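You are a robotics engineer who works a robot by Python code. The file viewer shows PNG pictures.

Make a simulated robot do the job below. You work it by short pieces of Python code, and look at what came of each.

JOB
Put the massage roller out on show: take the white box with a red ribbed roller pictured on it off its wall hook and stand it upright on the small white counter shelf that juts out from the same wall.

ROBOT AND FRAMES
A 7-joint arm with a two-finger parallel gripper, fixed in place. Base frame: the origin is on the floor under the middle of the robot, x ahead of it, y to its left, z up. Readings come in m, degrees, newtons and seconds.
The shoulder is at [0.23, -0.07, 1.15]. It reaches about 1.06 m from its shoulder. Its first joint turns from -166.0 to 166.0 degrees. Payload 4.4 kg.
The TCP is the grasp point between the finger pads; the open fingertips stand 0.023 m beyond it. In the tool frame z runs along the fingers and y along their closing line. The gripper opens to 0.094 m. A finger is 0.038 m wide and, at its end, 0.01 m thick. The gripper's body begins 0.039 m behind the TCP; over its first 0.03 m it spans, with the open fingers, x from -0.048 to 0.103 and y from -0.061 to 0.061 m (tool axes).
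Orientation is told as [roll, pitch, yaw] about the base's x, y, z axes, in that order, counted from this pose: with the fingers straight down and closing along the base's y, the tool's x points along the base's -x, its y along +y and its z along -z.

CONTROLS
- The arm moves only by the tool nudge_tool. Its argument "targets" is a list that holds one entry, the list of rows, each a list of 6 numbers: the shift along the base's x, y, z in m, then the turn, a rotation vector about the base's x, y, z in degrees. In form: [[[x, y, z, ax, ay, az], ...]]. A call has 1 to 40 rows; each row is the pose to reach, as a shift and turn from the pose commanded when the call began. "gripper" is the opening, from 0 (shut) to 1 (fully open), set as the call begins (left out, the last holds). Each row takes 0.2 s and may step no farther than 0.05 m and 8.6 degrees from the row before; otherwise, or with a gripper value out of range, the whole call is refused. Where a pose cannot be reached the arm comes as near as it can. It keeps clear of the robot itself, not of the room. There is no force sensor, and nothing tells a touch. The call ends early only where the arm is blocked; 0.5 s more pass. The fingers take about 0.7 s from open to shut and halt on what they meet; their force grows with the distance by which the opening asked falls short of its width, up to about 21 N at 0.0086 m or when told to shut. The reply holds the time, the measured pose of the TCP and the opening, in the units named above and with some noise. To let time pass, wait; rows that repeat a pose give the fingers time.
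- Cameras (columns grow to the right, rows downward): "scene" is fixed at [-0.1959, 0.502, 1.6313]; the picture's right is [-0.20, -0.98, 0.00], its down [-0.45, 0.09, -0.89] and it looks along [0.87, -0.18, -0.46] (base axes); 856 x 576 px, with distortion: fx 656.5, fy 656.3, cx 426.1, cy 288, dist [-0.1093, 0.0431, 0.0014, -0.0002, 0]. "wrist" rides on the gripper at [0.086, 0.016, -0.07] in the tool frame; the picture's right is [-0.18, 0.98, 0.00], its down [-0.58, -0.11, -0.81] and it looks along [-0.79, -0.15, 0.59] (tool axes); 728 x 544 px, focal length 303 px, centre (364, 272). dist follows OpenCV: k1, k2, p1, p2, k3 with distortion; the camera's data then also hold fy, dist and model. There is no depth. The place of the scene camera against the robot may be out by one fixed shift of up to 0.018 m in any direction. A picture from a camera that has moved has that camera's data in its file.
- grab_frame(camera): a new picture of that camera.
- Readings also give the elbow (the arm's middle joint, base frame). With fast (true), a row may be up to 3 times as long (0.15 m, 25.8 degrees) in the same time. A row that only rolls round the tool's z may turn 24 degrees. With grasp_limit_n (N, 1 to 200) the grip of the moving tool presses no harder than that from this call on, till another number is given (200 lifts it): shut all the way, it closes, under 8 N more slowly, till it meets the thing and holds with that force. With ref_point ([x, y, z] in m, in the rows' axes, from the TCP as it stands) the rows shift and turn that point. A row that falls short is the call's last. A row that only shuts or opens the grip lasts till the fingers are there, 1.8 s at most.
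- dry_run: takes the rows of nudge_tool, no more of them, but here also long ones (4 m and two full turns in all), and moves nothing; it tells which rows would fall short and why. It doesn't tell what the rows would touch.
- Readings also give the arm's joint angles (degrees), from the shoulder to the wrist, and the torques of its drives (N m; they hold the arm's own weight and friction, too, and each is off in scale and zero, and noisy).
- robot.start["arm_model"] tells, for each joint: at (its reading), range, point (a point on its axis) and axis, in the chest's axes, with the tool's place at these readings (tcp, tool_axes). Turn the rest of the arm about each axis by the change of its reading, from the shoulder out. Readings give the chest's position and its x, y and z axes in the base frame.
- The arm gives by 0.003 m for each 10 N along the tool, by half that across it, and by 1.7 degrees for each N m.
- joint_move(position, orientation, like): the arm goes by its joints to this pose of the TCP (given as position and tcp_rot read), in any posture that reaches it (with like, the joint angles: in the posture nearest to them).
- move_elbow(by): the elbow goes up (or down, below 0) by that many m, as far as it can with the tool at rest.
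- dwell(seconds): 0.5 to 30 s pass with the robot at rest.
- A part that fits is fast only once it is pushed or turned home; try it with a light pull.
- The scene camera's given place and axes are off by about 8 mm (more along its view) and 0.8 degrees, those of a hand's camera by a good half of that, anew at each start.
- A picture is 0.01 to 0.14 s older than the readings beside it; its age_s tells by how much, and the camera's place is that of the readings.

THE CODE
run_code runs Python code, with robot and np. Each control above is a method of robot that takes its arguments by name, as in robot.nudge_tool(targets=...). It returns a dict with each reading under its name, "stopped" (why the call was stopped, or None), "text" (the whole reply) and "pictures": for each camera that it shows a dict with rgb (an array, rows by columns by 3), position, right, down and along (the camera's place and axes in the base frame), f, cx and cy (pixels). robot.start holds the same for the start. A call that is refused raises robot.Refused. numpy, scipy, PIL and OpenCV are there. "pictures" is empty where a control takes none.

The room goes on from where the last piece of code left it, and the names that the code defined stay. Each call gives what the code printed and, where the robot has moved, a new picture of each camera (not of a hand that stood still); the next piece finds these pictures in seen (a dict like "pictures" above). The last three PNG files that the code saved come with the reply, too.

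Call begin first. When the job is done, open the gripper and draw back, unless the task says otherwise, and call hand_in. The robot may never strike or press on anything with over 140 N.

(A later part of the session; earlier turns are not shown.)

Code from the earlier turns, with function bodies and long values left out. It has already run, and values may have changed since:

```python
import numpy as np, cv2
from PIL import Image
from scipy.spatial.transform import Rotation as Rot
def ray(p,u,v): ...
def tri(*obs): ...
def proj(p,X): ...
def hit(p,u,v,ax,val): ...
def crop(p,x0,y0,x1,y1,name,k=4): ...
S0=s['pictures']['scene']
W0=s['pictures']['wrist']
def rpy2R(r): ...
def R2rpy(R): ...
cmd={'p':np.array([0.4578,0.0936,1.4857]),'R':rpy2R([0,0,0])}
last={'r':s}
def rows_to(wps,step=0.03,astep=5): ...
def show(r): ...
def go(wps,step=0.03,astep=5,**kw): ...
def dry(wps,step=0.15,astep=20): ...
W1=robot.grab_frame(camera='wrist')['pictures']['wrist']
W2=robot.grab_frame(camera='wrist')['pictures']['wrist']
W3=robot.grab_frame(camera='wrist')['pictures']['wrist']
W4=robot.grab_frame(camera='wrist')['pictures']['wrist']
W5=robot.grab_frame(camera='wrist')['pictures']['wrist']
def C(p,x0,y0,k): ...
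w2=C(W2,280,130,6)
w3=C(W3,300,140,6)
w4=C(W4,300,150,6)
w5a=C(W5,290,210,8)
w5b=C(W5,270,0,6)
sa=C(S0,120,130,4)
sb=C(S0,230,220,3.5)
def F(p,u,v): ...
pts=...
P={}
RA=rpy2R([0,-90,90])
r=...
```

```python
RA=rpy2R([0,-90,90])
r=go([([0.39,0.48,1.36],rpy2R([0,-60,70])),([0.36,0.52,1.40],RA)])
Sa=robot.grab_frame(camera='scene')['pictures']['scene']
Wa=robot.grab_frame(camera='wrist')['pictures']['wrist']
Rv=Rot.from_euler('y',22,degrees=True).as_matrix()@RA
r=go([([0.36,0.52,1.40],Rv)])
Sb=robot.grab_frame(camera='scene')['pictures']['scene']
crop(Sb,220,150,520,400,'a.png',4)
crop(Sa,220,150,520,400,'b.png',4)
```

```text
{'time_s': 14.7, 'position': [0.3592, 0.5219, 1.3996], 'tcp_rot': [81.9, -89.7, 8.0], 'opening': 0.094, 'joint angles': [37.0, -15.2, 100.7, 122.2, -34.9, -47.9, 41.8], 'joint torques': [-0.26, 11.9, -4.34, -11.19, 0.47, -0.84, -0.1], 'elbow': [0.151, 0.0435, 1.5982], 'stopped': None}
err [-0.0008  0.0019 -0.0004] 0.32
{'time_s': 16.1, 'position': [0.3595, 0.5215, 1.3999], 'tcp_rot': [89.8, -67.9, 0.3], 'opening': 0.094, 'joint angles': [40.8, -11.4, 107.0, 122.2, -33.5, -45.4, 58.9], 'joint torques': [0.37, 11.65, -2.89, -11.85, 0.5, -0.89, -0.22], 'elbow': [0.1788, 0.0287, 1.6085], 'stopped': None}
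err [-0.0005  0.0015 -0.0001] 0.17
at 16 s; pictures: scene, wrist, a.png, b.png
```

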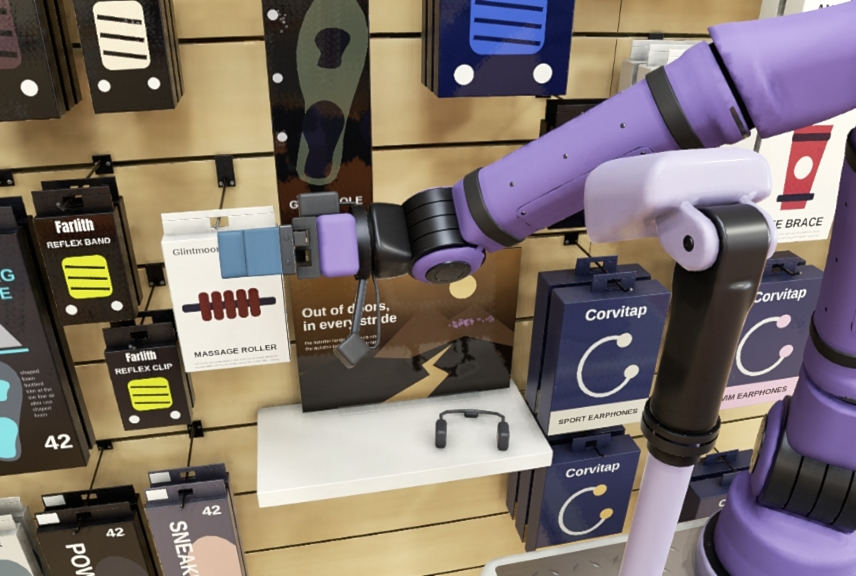

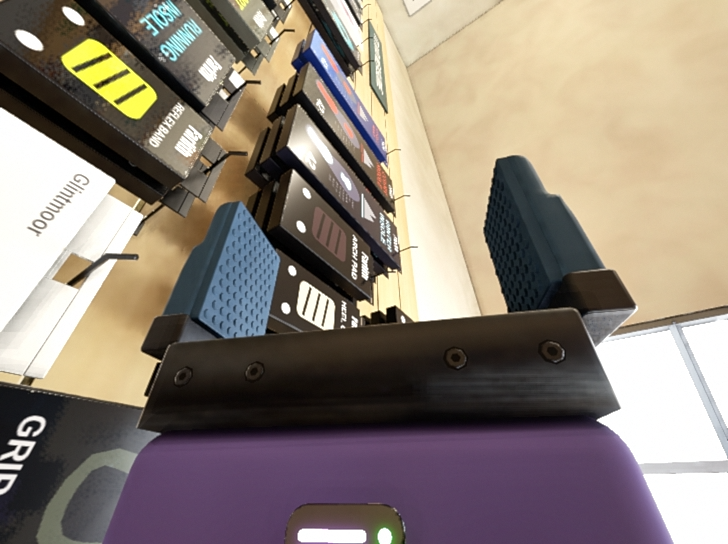

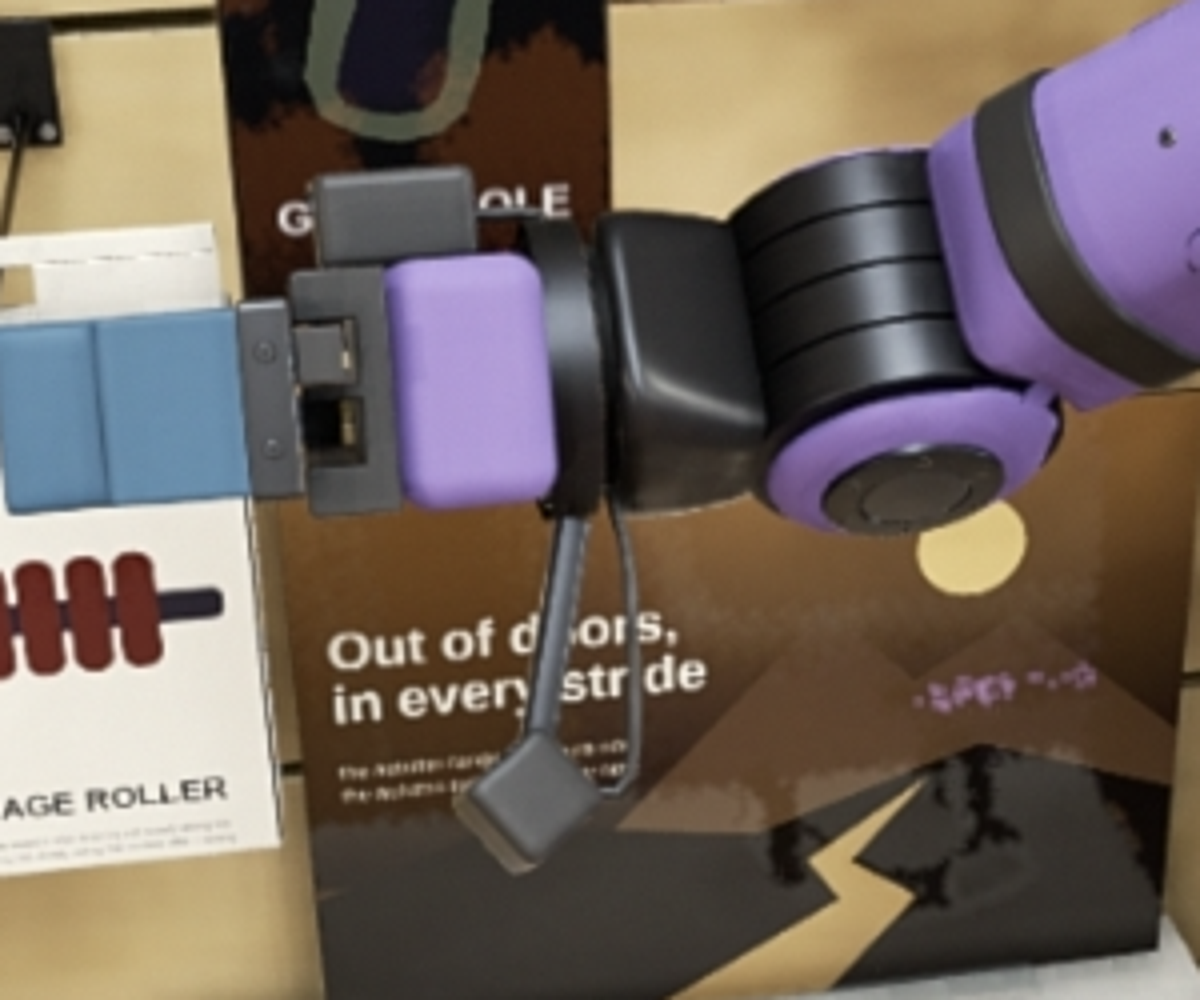

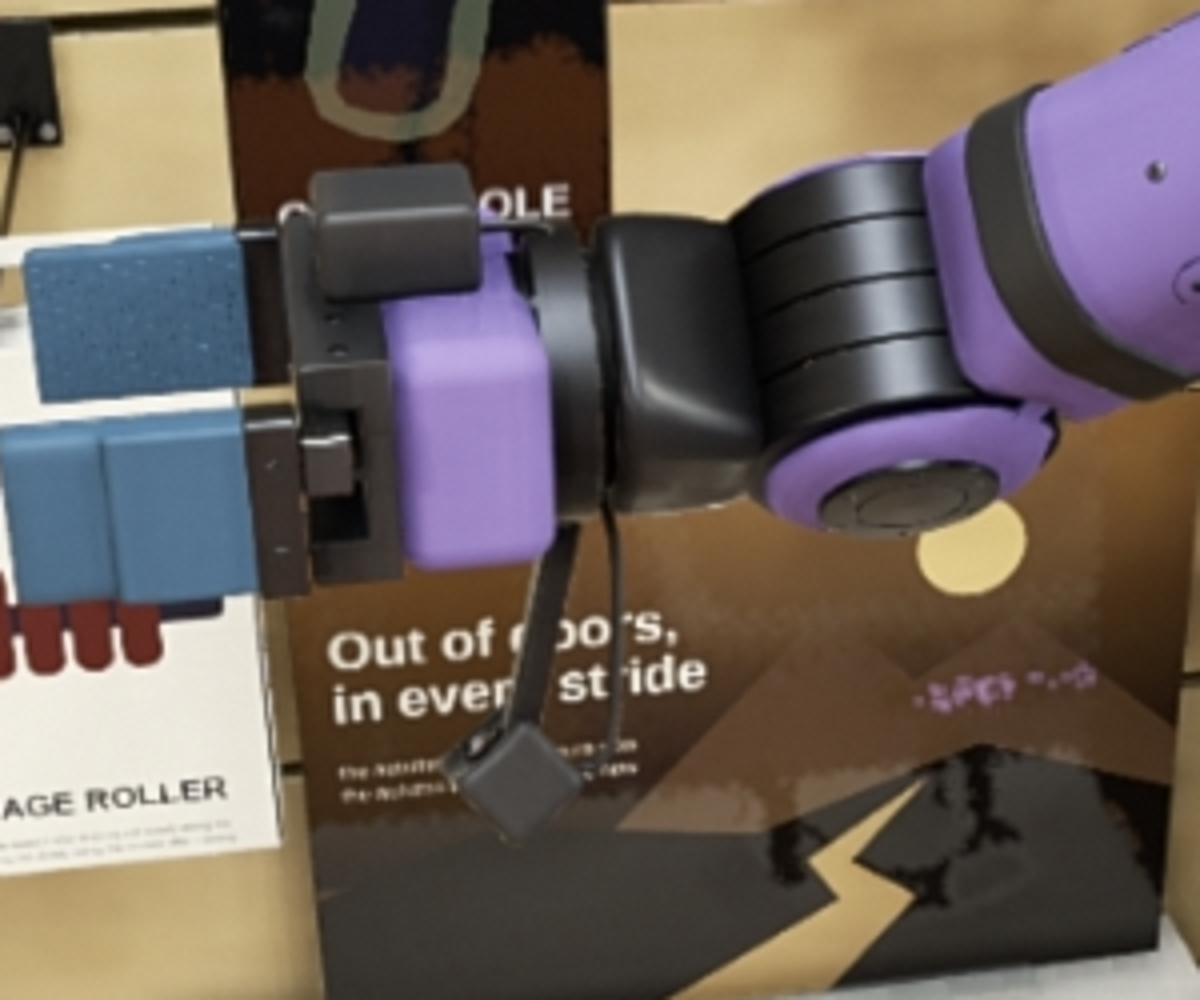

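```python
Wb=seen['wrist']
crop(Wb,20,200,180,320,'a.png',8)
r=go([([0.38,0.47,1.30],RA),([0.44,0.45,1.25],RA)])
W6=robot.grab_frame(camera='wrist')['pictures']['wrist']
r=go([([0.50,0.45,1.25],RA)],step=0.02)
W7=robot.grab_frame(camera='wrist')['pictures']['wrist']
Image.fromarray(W6['rgb']).save('b.png')
```

```text
{'time_s': 18.6, 'position': [0.4404, 0.4522, 1.2521], 'tcp_rot': [22.3, -89.8, 67.8], 'opening': 0.094, 'joint angles': [72.7, -23.9, 123.8, 135.0, -35.5, -75.8, 33.8], 'joint torques': [0.32, 20.43, -4.7, -8.49, 0.7, -0.82, -0.06], 'elbow': [0.2027, 0.1406, 1.5677], 'stopped': None}
err [0.0004 0.0022 0.0021] 0.22
{'time_s': 19.7, 'position': [0.4987, 0.4514, 1.2509], 'tcp_rot': [28.5, -89.8, 61.8], 'opening': 0.094, 'joint angles': [82.1, -27.1, 125.7, 130.4, -40.6, -79.4, 37.6], 'joint torques': [0.36, 22.31, -5.17, -8.35, 0.81, -0.77, -0.16], 'elbow': [0.2325, 0.1655, 1.5535], 'stopped': None}
err [-0.0013  0.0014  0.0009] 0.36
at 20 s; pictures: scene, wrist, a.png, b.png
```

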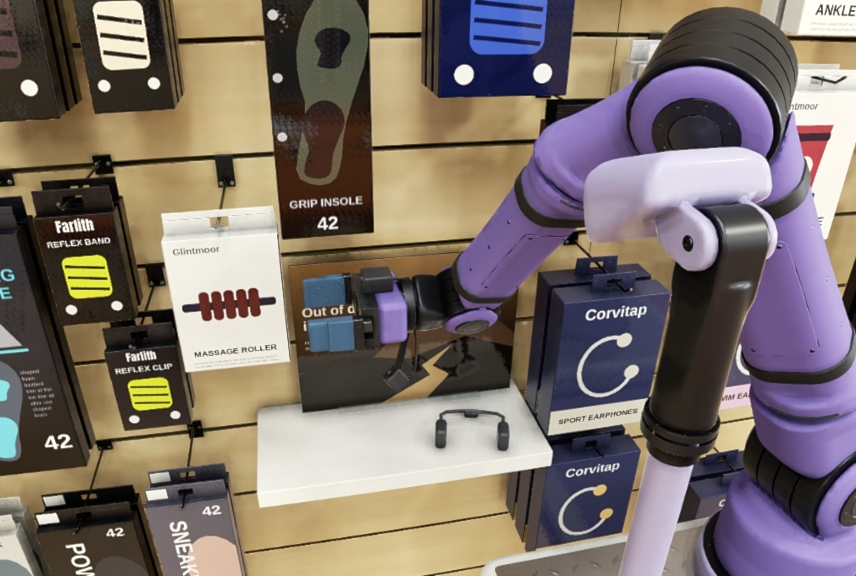

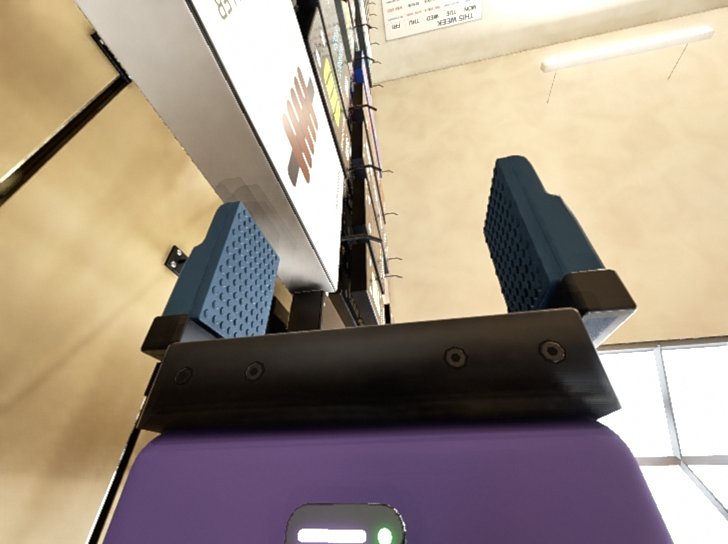

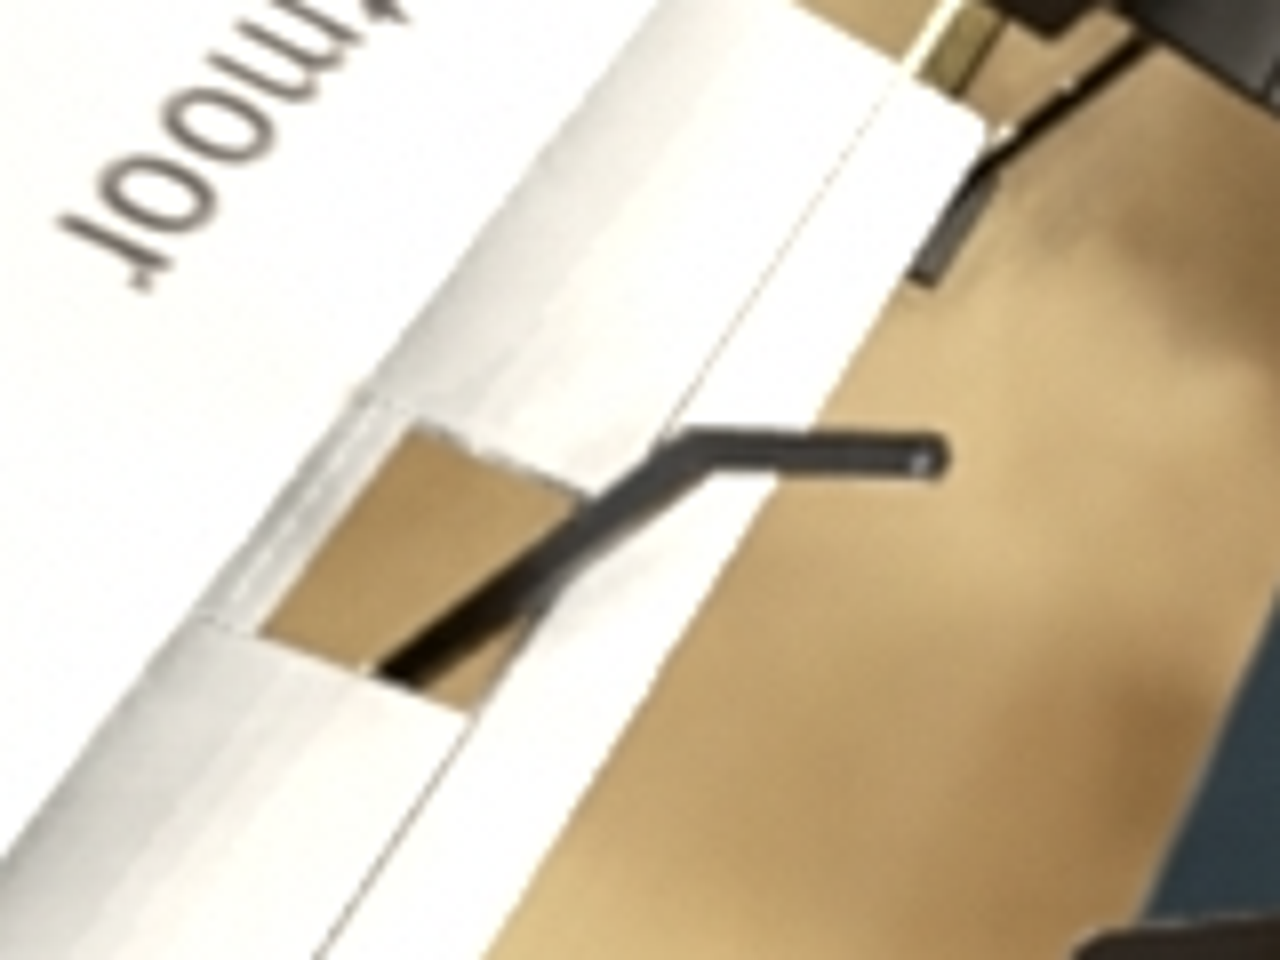

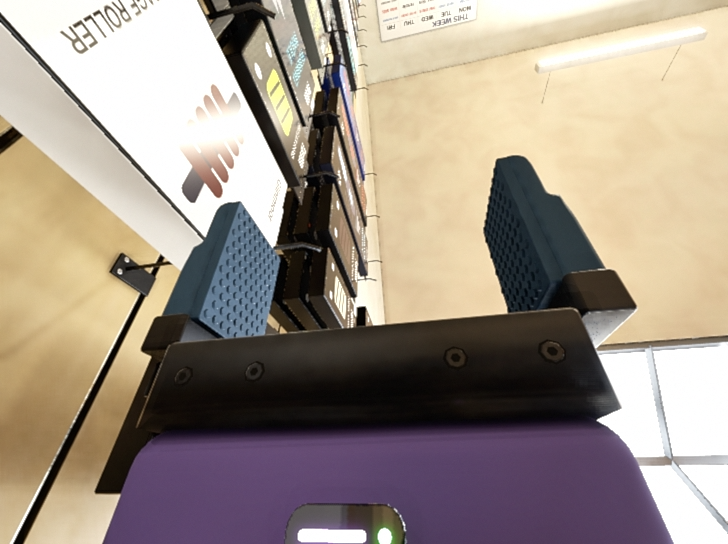

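```python
wb=C(Wb,20,200,8)
print('tip',tri(wb(927,457),w5a(1042,518),w2(468,837)))
print('bend',tri(wb(700,452),w5a(932,437)))
print('slotTR',tri(wb(478,712),w5a(660,495),w2(465,968)))
print('slotBR',tri(wb(258,632),w5a(648,385)))
print('slotBL',tri(wb(415,425),w5a(772,377)))
print('tabTL',tri(wb(988,128),w5a(1075,528),w2(913,972)))
def overlay(p,pts,name,box=None,k=3,lines=[]):
    im=p['rgb'];x0,y0,x1,y1=box or (0,0,im.shape[1],im.shape[0])
    im=cv2.resize(np.ascontiguousarray(im[y0:y1,x0:x1]),None,fx=k,fy=k,interpolation=cv2.INTER_CUBIC)
    for a,b in lines:
        q=(proj(p,np.linspace(a,b,12))-[x0,y0])*k
        cv2.polylines(im,[q.astype(np.int32)],False,(0,255,0),1)
    for q in (proj(p,np.array(pts))-[x0,y0])*k if len(pts) else []:
        cv2.circle(im,(int(q[0]),int(q[1])),4,(255,0,0),1)
    Image.fromarray(im).save(name)
def boxlines(lo,hi,R=np.eye(3),t=np.zeros(3)):
    L=[]
    for ax in range(3):
        o=[i for i in range(3) if i!=ax]
        for a in (0,1):
            for b in (0,1):
                p=np.array(lo,float);p[o[0]]=(lo,hi)[a][o[0]];p[o[1]]=(lo,hi)[b][o[1]];q=p.copy();q[ax]=hi[ax];L.append((R@p+t,R@q+t))
    return L
BL=boxlines([0.5385,0.503,1.155],[0.573,0.638,1.340])
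overlay(W7,[[0.504,0.5696,1.368],[0.519,0.5696,1.3575],P['gripBL']],'a.png',(60,0,420,360),3,BL)
overlay(W6,[[0.504,0.5696,1.368],[0.519,0.5696,1.3575],P['gripBL'],P['gripBR']],'b.png',(0,0,400,520),2,BL)
```

```text
tip (array([0.5048, 0.5681, 1.3702]), [0.0032, 0.003, 0.0011])
bend (array([0.5093, 0.56  , 1.3596]), [0.0022, 0.0022])
slotTR (array([0.5517, 0.5578, 1.3629]), [0.0036, 0.0032, 0.0013])
slotBR (array([0.5415, 0.5502, 1.3494]), [0.0018, 0.0018])
slotBL (array([0.5407, 0.5694, 1.3492]), [0.002, 0.002])
tabTL (array([0.5516, 0.6333, 1.372 ]), [0.0033, 0.0034, 0.0011])
at 20 s; pictures: a.png, b.png
```

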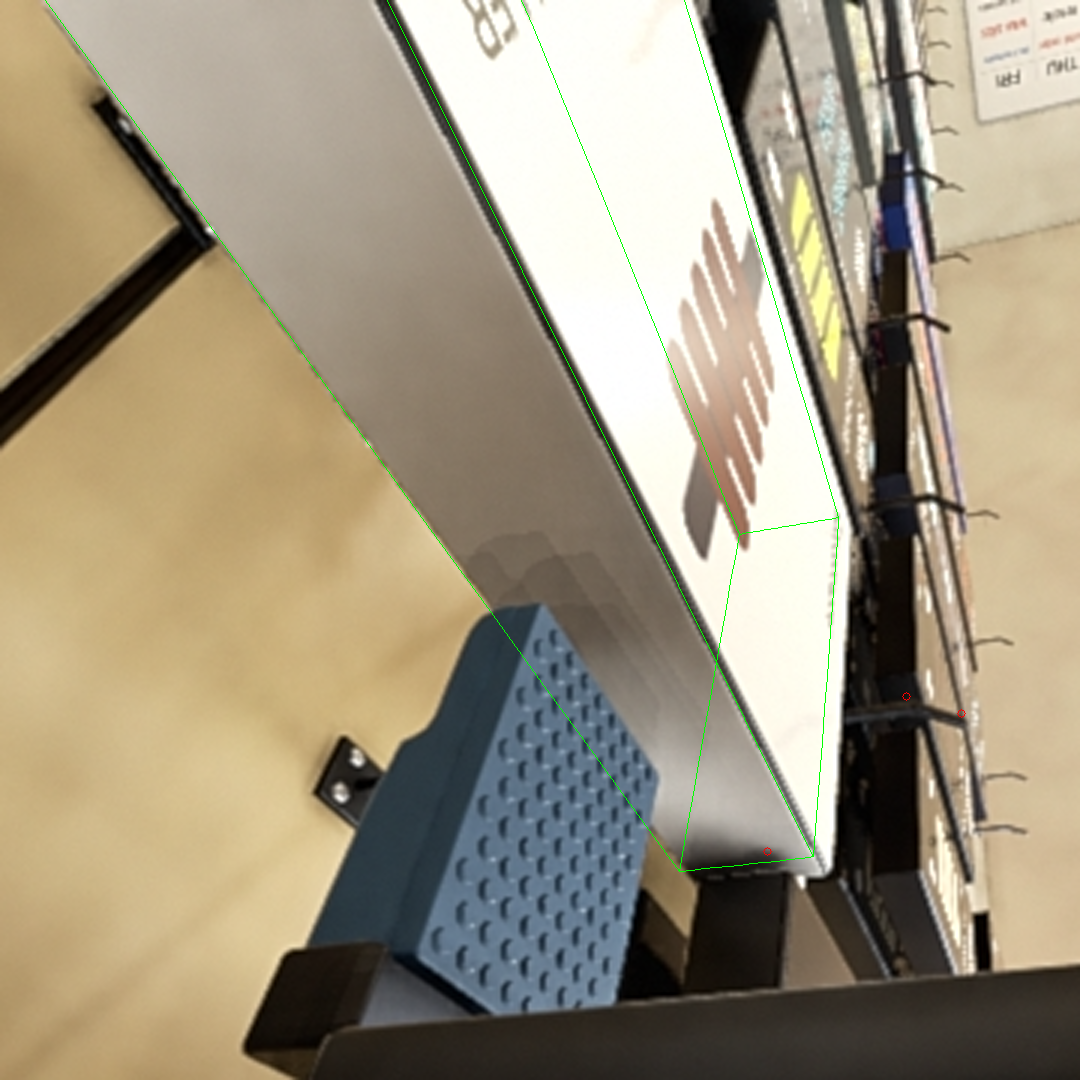

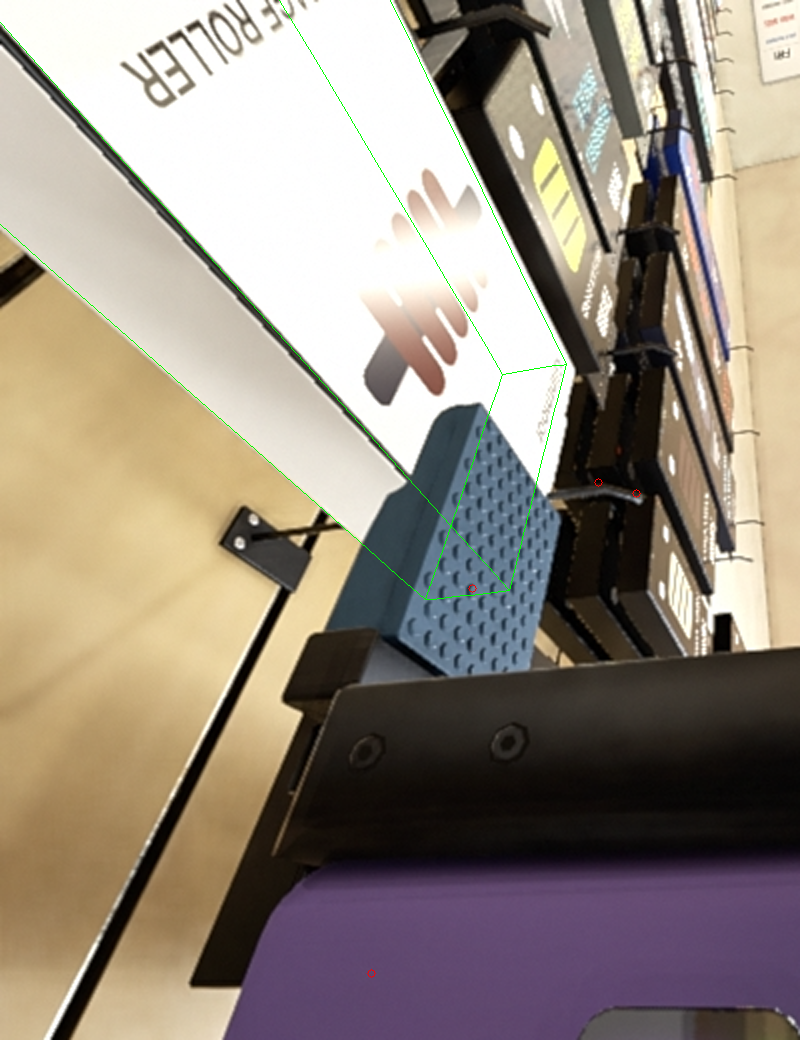

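```python
from scipy.optimize import least_squares
w7=C(W7,60,0,3);w6=C(W6,0,0,2)
obs={k:list(v) for k,v in pts.items() if k not in('shelfFL','shelfFR','earL','shelfBL')}
obs['FBR']+=[sa(683,925)];obs['FBL']+=[sa(266,968)];obs['FTR']+=[sa(630,400),w7(826,872)]
obs['FTL']=[sa(166,452),w5a(1157,303),w7(851,535),w6(574,378)]
obs['tabTL']+=[sa(165,336),wb(988,128)]
obs['tabTR']=[sa(611,304),w2(168,1050)]
obs['hR']+=[sa(624,682),w6(376,398)];obs['hL']+=[sa(249,714)]
obs['slotTR']+=[wb(478,712),sa(432,344)]
obs['slotBR']=[wb(258,632),w5a(648,385)]
obs['slotBL']=[wb(415,425),w5a(772,377)]
obs['tip']=[w2(468,837),w5a(1042,518),wb(927,457),w7(958,721),w6(637,499),sa(380,385)]
obs['bend']=[w5a(932,437),wb(700,452),w7(918,708),w6(607,492)]
obs['sun']+=[sb(815,231)];obs['postTL']+=[sb(207,162)];obs['postBL']+=[sb(256,673)];obs['postBR']+=[sb(978,585)]
obs['gripBL']+=[sa(650,436)];obs['gripBR']+=[(S0,373.5,232.5)]
obs['BBR']=[w4(163,247),w5b(90,290)]
obs['screwR']=[sa(449,211),w7(341,792),w6(240,543)]
obs['screwL']=[sa(404,214),w7(357,757),w6(254,519)]
obs['shelfFLtop']=[sb(97,958),(W2,360,73)]
cams=[W0,W1,W2,W3,W4,W5,W6,W7,Wb]
def camR(p): return np.stack([p['right'],p['down'],p['along']],1)
def adj(p,d):
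    q=dict(p);R=camR(p);q['position']=p['position']+R@d[:3];R=R@Rot.from_rotvec(d[3:]).as_matrix()
    q['right'],q['down'],q['along']=R.T;return q
def BA(obs,cams):
    names=list(obs);X0=np.array([tri(*obs[k])[0] for k in names]);nc=len(cams)
    idx={id(c):i for i,c in enumerate(cams)}
    def res(z):
        dw,ds=z[:6],z[6:12];dc=z[12:12+6*nc].reshape(-1,6);X=z[12+6*nc:].reshape(-1,3)
        cs=[adj(adj(c,dw),dc[i]) for i,c in enumerate(cams)];S=adj(S0,ds)
        out=[]
        for k,x in zip(names,X):
            for p,u,v in obs[k]:
                c=S if 'dist' in p else cs[idx[id(p)]]
                out+=list((proj(c,x)[0]-[u,v])/0.7)
        out+=list(dw/([0.004]*3+[0.008]*3))+list(ds/([0.02]*3+[0.015]*3))+list((dc/([0.0008]*3+[0.002]*3)).ravel())
        return np.array(out)
    z=np.r_[np.zeros(12+6*nc),X0.ravel()]
    o=least_squares(res,z,loss='soft_l1',x_scale=0.01)
    z=o.x;X=z[12+6*nc:].reshape(-1,3);r=res(z);i=0
    for k,x in zip(names,X):
        n=len(obs[k]);print(k,x.round(4),(np.linalg.norm(r[i:i+2*n].reshape(-1,2),axis=1)*0.7).round(1));i+=2*n
    print('dw',z[:3].round(4),np.degrees(z[3:6]).round(2),'ds',z[6:9].round(4),np.degrees(z[9:12]).round(2))
    return z[:6],z[6:12],dict(zip(names,X))
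dw,ds,Q=BA(obs,cams)
```

```text
FBR [0.5396 0.4991 1.1616] [0.3 0.7 0.4 0.7 0.5]
FBL [0.5385 0.6335 1.1617] [0.5 0.2 0.5 0.2 0.1 0.5]
FTR [0.54   0.4981 1.3437] [0.8 1.2 0.7 3.  0.3]
tabTL [0.5557 0.6302 1.3729] [0.3 1.  0.7 0.3 0.1]
hR [0.5388 0.5088 1.254 ] [0.5 0.2 0.5 0.2 0.2 0.2]
hL [0.5386 0.6228 1.2549] [0.3 0.3 0.3 0.2]
slotTR [0.5547 0.5546 1.3638] [0.2 0.4 0.2 0.5]
tip [0.5083 0.5653 1.371 ] [0.7 0.3 0.5 0.7 0.4 0.3]
bend [0.5196 0.5638 1.3611] [0.8 0.2 0.4 0.2]
sun [0.6846 0.2251 1.1711] [1.  0.9 0.4 0.3]
postTL [0.6833 0.4908 1.2315] [0.7 0.6 0.3 0.3]
postBL [0.6826 0.4914 0.9653] [0.3 1.  0.2 0.4 0.5]
postBR [0.6818 0.1351 0.9655] [0.1 0.3 1.1 0.6]
gripBL [0.5464 0.4932 1.3329] [1.3 0.5 0.7 0.2]
gripBR [0.5436 0.3821 1.3328] [0.4 0.2 0.1]
FTL [0.5382 0.6315 1.3452] [1.4 0.6 0.5 1.6]
tabTR [0.5567 0.5008 1.3725] [0.4 0.3]
slotBR [0.555  0.5546 1.35  ] [0.2 0.6]
slotBL [0.5545 0.5749 1.3502] [0.1 0.2]
BBR [0.5863 0.507  1.1484] [0.1 0.1]
screwR [0.7074 0.5587 1.3566] [0.4 0.1 0.3]
screwL [0.7076 0.5738 1.3568] [0.1 0.3 0.5]
shelfFLtop [0.4987 0.565  0.9741] [0.8 1.3]
dw [-0.0034  0.002   0.0001] [-0.26 -0.16  0.46] ds [ 0.0257 -0.0109 -0.0075] [-0.26  0.56 -0.01]
at 20 s; pictures: none, as the robot has not moved
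```

```python
def AW(p): return adj(p,dw)
def AS(p): return adj(p,ds)
def tcp(r=None):
    r=r or last['r'];return np.array(r['position']),rpy2R(r['tcp_rot'])
print('BBR',hit(AW(W4),300+163/6,150+247/6,1,0.499),hit(AW(W5),270+90/6,290/6,1,0.499))
for X,Y in [(50,0),(300,350),(480,590)]: print('back edge',hit(AW(W7),60+X/3,Y/3,1,0.499))
for X,Y in [(383,0),(560,370),(720,660)]: print('front edge',hit(AW(W7),60+X/3,Y/3,1,0.499))
for X,Y in [(690,882),(787,877),(640,890)]: print('insole',hit(AW(W7),60+X/3,Y/3,2,1.3328))
t,R=np.array([0.3595,0.5215,1.3999]),rpy2R([89.8,-67.9,0.3])
def toolhit(p,u,v,t,R,ty):
    o,d=ray(p,u,v);o=R.T@(o-t);d=R.T@d;return (o+d*(ty-o[1])/d[1]).round(4)
for n,X,Y,ty in [('cam low',520,876,0.0),('cam low',520,876,0.016),('block',390,170,0),('tip top',0,326,0.052),('tip bot',8,512,0.052),('wrist',880,150,0),('rail top',330,268,0.06),('rail bot',350,515,0.06)]:
    print(n,toolhit(AS(Sb),220+X/4,150+Y/4,t,R,ty))
t,R=tcp()
L=boxlines([-0.019,0.047,-0.03],[0.019,0.057,0.023],R,t)+boxlines([-0.019,-0.057,-0.03],[0.019,-0.047,0.023],R,t)
overlay(AW(W7),[],'a.png',(130,120,650,380),2,L)
overlay(AS(seen['scene']),[],'b.png',(260,230,520,420),4,L+boxlines([-0.048,-0.015,-0.08],[-0.027,0.015,-0.043],R,t))
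```

```text
BBR [0.5732 0.499  1.1616] [0.5722 0.499  1.1601]
back edge [0.5737 0.499  1.173 ]
back edge [0.5745 0.499  1.2085]
back edge [0.5741 0.499  1.2494]
front edge [0.541  0.499  1.1795]
front edge [0.5424 0.499  1.2177]
front edge [0.5406 0.499  1.2726]
insole [0.5701 0.4921 1.3328]
insole [0.5463 0.4904 1.3328]
insole [0.5825 0.4915 1.3328]
cam low [ 0.1176  0.     -0.0831]
cam low [ 0.1142  0.016  -0.0821]
block [-0.0496  0.     -0.0678]
tip top [-0.0207  0.052   0.017 ]
tip bot [0.0178 0.052  0.0192]
wrist [-0.0464  0.     -0.1831]
rail top [-0.027   0.06   -0.0513]
rail bot [ 0.0245  0.06   -0.0508]
at 20 s; pictures: a.png, b.png
```

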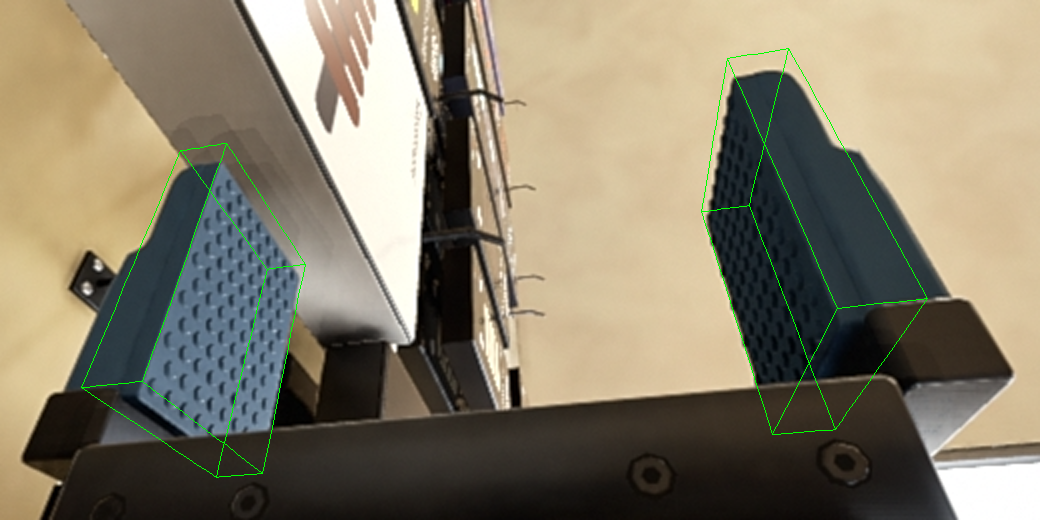

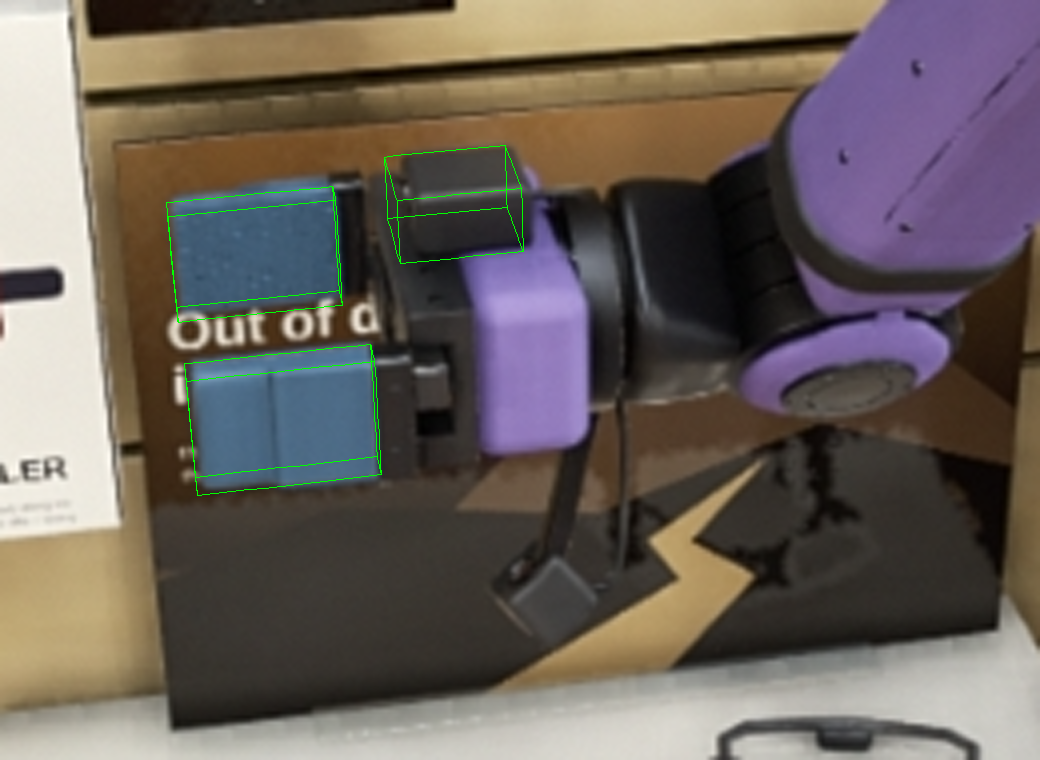

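```python
BL=boxlines([0.5395,0.499,1.1615],[0.574,0.6335,1.3445])
r=go([([0.557,0.45,1.25],RA)],step=0.015)
W8=robot.grab_frame(camera='wrist')['pictures']['wrist']
overlay(AW(W8),[],'a.png',(130,0,650,380),2,BL)
```

```text
{'time_s': 21.0, 'position': [0.5544, 0.4505, 1.2515], 'tcp_rot': [25.0, -89.8, 65.1], 'opening': 0.094, 'joint angles': [90.4, -30.5, 127.3, 124.9, -44.3, -82.3, 41.3], 'joint torques': [0.47, 24.27, -5.75, -8.38, 0.89, -0.79, -0.13], 'elbow': [0.2647, 0.1896, 1.5396], 'stopped': None}
err [-0.0026  0.0005  0.0015] 0.22
at 21 s; pictures: scene, wrist, a.png
```

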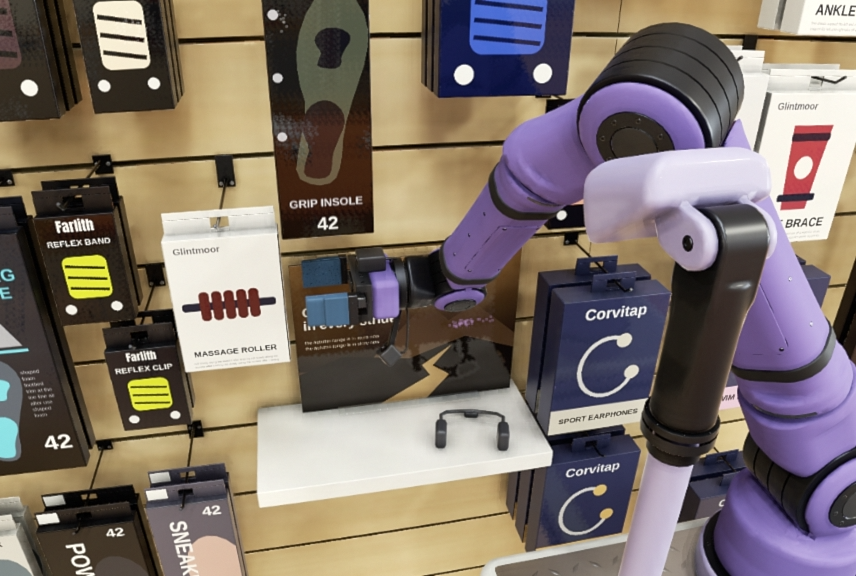

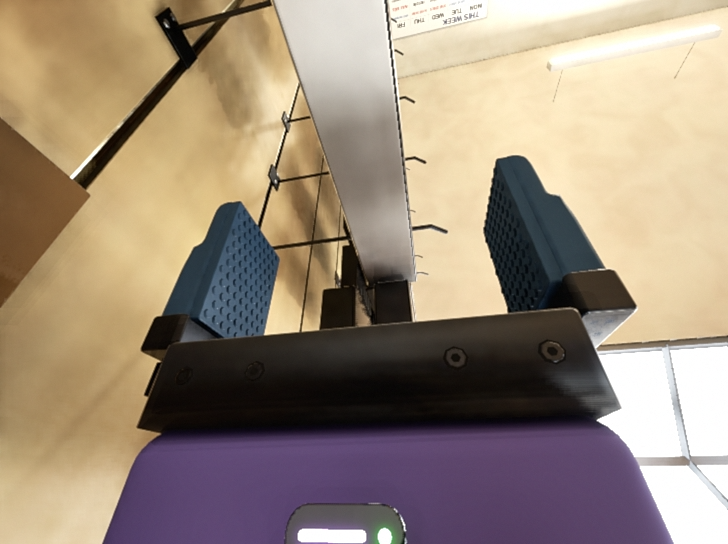

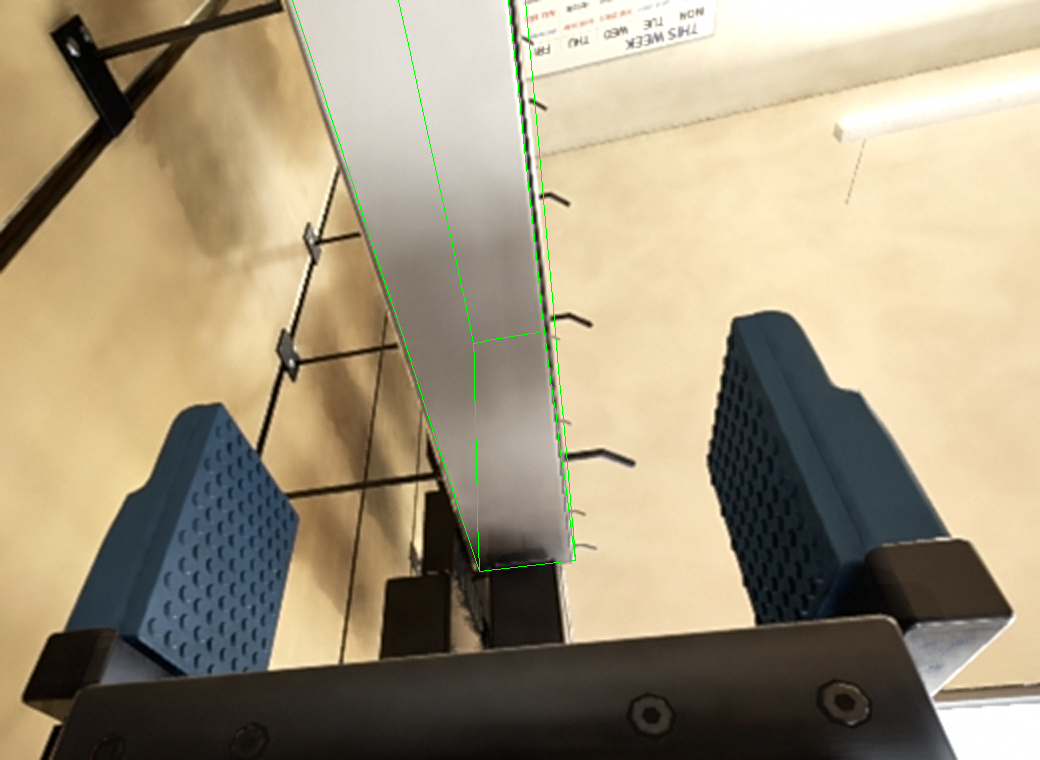

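```python
r=go([([0.559,0.524,1.25],RA)],step=0.012)
W9=robot.grab_frame(camera='wrist')['pictures']['wrist']
Image.fromarray(W9['rgb']).save('a.png')
def hold(n=4,**kw):
    r=robot.nudge_tool(targets=[[[0,0,0,0,0,0]]*n],**kw);last['r']=r;show(r);return r
r=hold(3,gripper=0.5)
r=hold(6,gripper=0.0,grasp_limit_n=18)
```

```text
{'time_s': 22.8, 'position': [0.5575, 0.5244, 1.2529], 'tcp_rot': [27.6, -89.7, 62.5], 'opening': 0.094, 'joint angles': [93.8, -32.6, 136.5, 115.9, -40.9, -74.2, 41.7], 'joint torques': [-0.12, 28.48, -5.48, -8.75, 0.64, -0.69, -0.04], 'elbow': [0.2771, 0.2049, 1.5253], 'stopped': None}
err [-0.0015  0.0004  0.0029] 0.32
{'time_s': 23.9, 'position': [0.5576, 0.5244, 1.2526], 'tcp_rot': [39.8, -89.7, 50.3], 'opening': 0.0466, 'joint angles': [93.9, -32.6, 136.4, 115.9, -41.0, -74.2, 41.8], 'joint torques': [0.38, 28.21, -5.78, -9.3, 0.8, -0.79, -0.11], 'elbow': [0.2771, 0.2049, 1.5253], 'stopped': None}
{'time_s': 25.7, 'position': [0.5572, 0.5245, 1.2525], 'tcp_rot': [71.6, -89.7, 18.5], 'opening': 0.0345, 'joint angles': [93.8, -32.6, 136.5, 116.0, -40.8, -74.3, 41.8], 'joint torques': [0.37, 29.04, -5.8, -9.87, 1.02, -1.07, -0.09], 'elbow': [0.2774, 0.2037, 1.5248], 'stopped': None}
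at 26 s; pictures: scene, wrist, a.png
```

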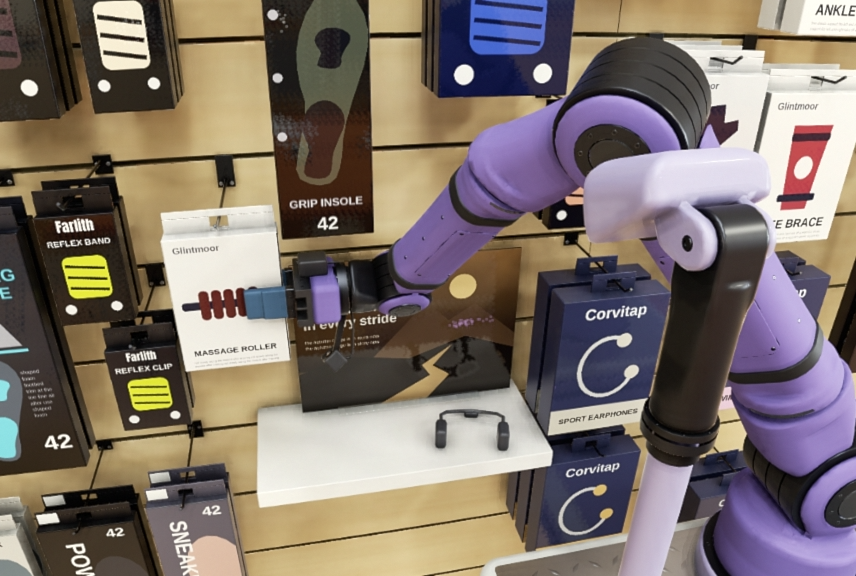

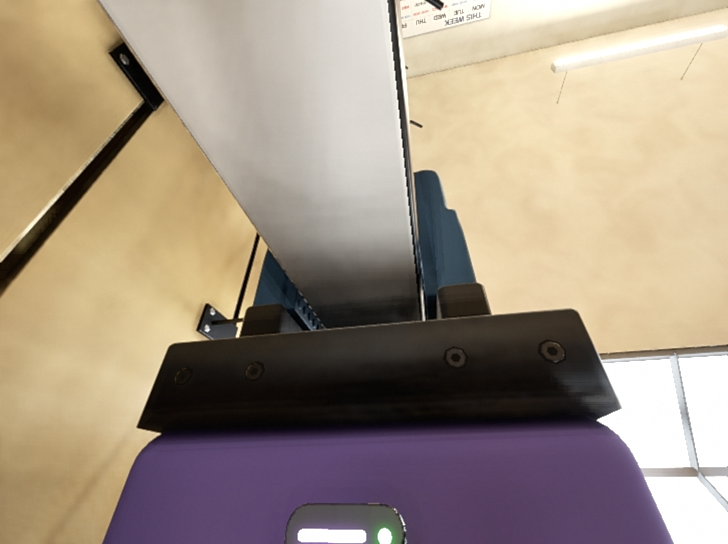

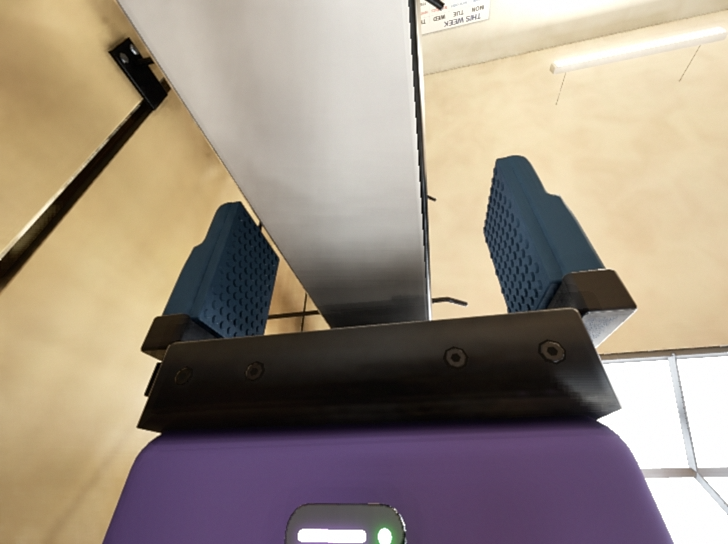

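```python
Sg=seen['scene'];Wg=seen['wrist']
r=go([([0.559,0.524,1.2535],RA),([0.529,0.524,1.2535],RA)],step=0.005)
S1=robot.grab_frame(camera='scene')['pictures']['scene']
crop(S1,140,150,400,400,'a.png',4)
piv=cmd['p']+[0,0.041,0.1045]
def about(p,R,piv,rv):
    M=Rot.from_rotvec(rv,degrees=True).as_matrix();return piv+M@(p-piv),M@R
p0,Rr=cmd['p'].copy(),cmd['R'].copy()
r=go([about(p0,Rr,piv,[0,0,-a]) for a in np.linspace(2.5,15,6)])
S2=robot.grab_frame(camera='scene')['pictures']['scene']
crop(S2,140,150,400,400,'b.png',4)
```

```text
{'time_s': 27.6, 'position': [0.5273, 0.5254, 1.2556], 'tcp_rot': [78.7, -89.8, 11.3], 'opening': 0.0345, 'joint angles': [90.1, -30.6, 136.0, 118.7, -39.0, -72.8, 40.0], 'joint torques': [0.59, 28.09, -5.28, -9.65, 0.85, -0.98, -0.16], 'elbow': [0.2613, 0.1954, 1.5339], 'stopped': None}
err [-0.0017  0.0014  0.0021] 0.2
{'time_s': 29.2, 'position': [0.5161, 0.5262, 1.2549], 'tcp_rot': [10.0, -89.6, 65.0], 'opening': 0.0345, 'joint angles': [85.2, -27.2, 138.6, 122.6, -20.1, -60.7, 28.6], 'joint torques': [0.71, 26.38, -5.55, -9.82, 0.68, -1.28, -0.13], 'elbow': [0.2369, 0.1708, 1.5542], 'stopped': None}
err [-0.0023  0.0008  0.0014] 0.4
at 29 s; pictures: scene, wrist, a.png, b.png
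```

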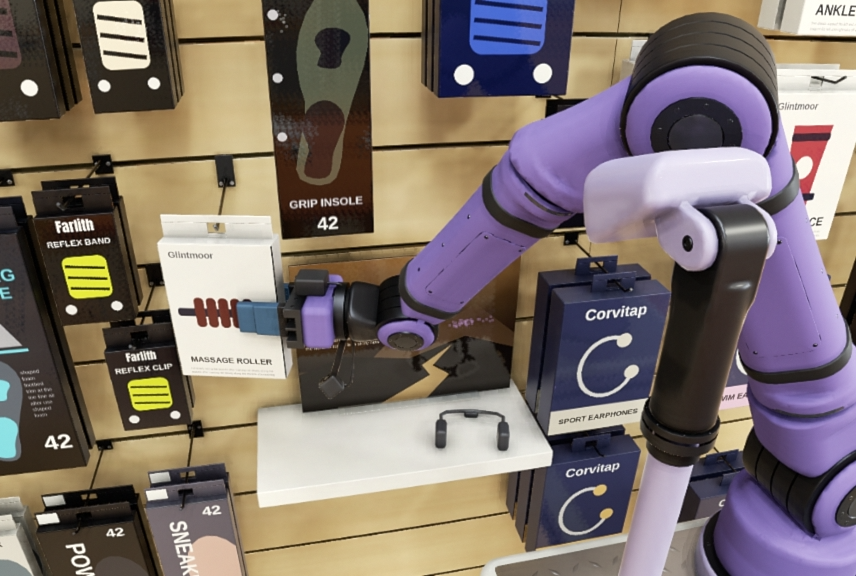

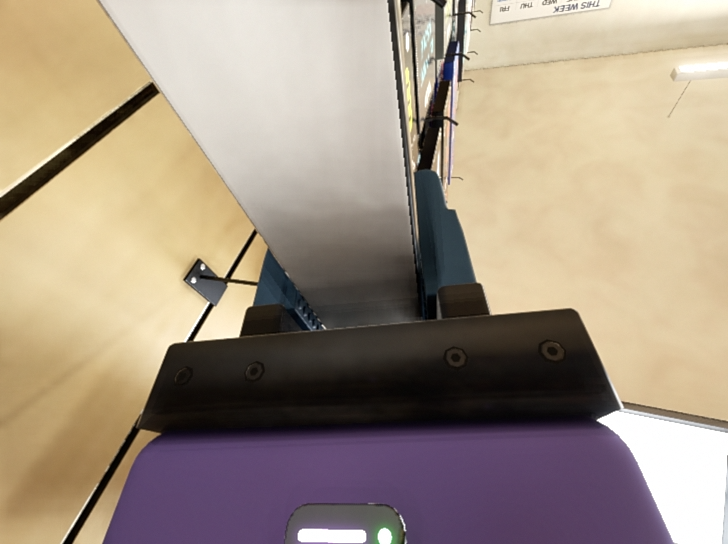

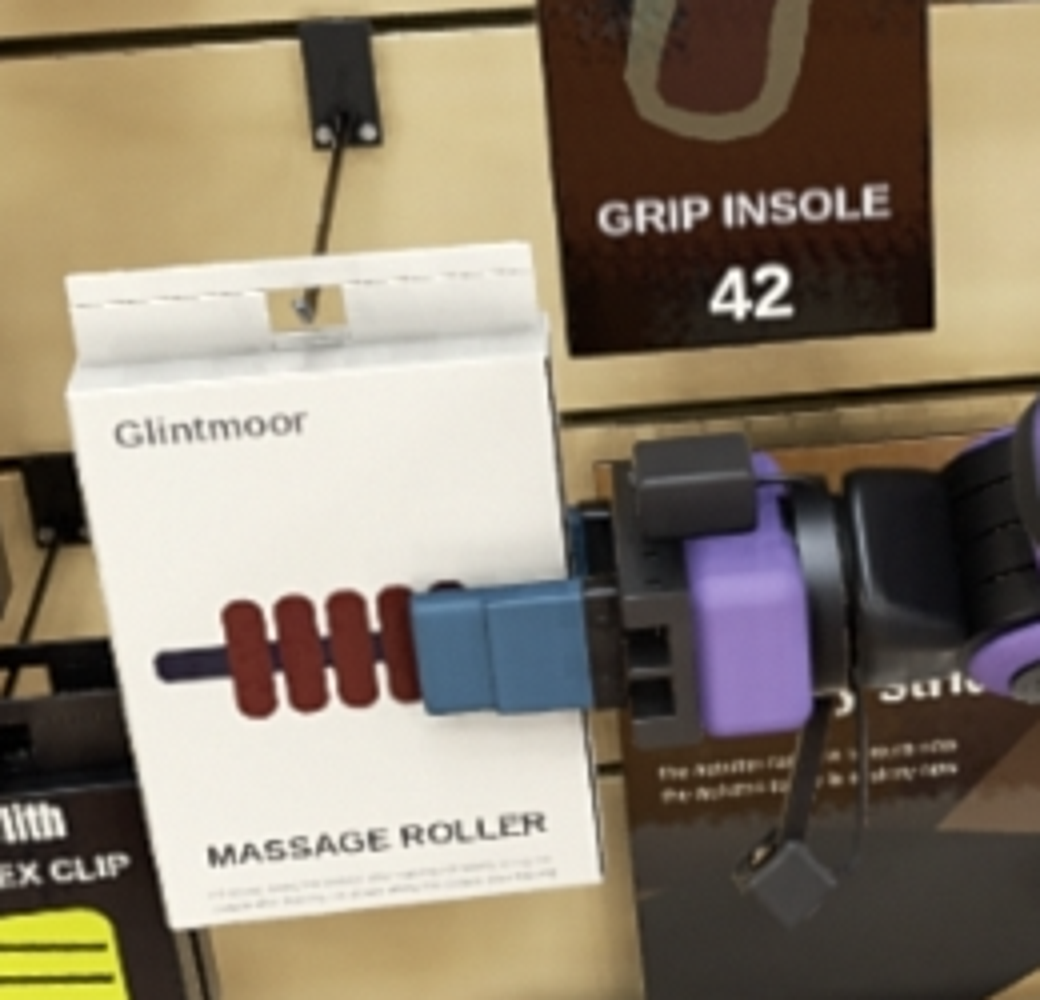

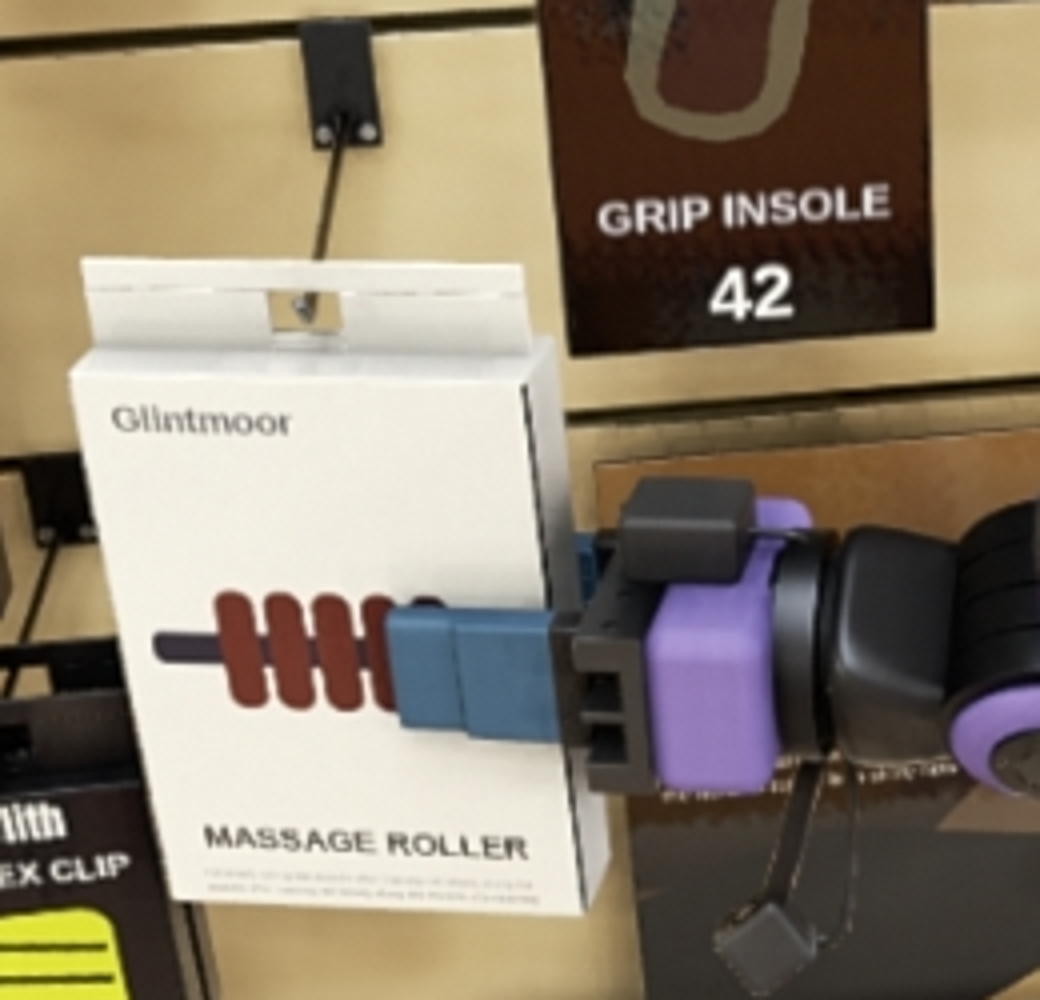

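```python
r=go([(cmd['p']+[0,0,-0.003],None)])
r=hold(4,gripper=0.45)
r=hold(4,gripper=0.7)
robot.dwell(seconds=1.5)
S3=robot.grab_frame(camera='scene')['pictures']['scene']
crop(S3,140,150,400,400,'a.png',4)
```

```text
{'time_s': 29.7, 'position': [0.5152, 0.526, 1.2528], 'tcp_rot': [12.6, -89.8, 62.4], 'opening': 0.0345, 'joint angles': [85.3, -27.5, 138.6, 122.6, -20.0, -61.1, 28.6], 'joint torques': [0.94, 26.74, -4.81, -9.89, 0.69, -1.23, -0.13], 'elbow': [0.236, 0.1715, 1.5483], 'stopped': None}
err [-0.0032  0.0006  0.0023] 0.2
{'time_s': 31.3, 'position': [0.5156, 0.5246, 1.2523], 'tcp_rot': [19.1, -89.8, 55.8], 'opening': 0.0424, 'joint angles': [85.2, -27.5, 138.5, 122.7, -20.1, -61.1, 28.7], 'joint torques': [0.59, 25.18, -4.4, -9.34, 0.5, -0.91, -0.13], 'elbow': [0.2393, 0.173, 1.5512], 'stopped': None}
{'time_s': 32.5, 'position': [0.5156, 0.5246, 1.252], 'tcp_rot': [134.5, -89.8, -59.6], 'opening': 0.0656, 'joint angles': [85.3, -27.7, 138.6, 122.8, -19.8, -61.7, 28.6], 'joint torques': [0.65, 25.56, -4.52, -8.67, 0.52, -0.95, -0.06], 'elbow': [0.2414, 0.1777, 1.5496], 'stopped': None}
at 34 s; pictures: scene, wrist, a.png
```

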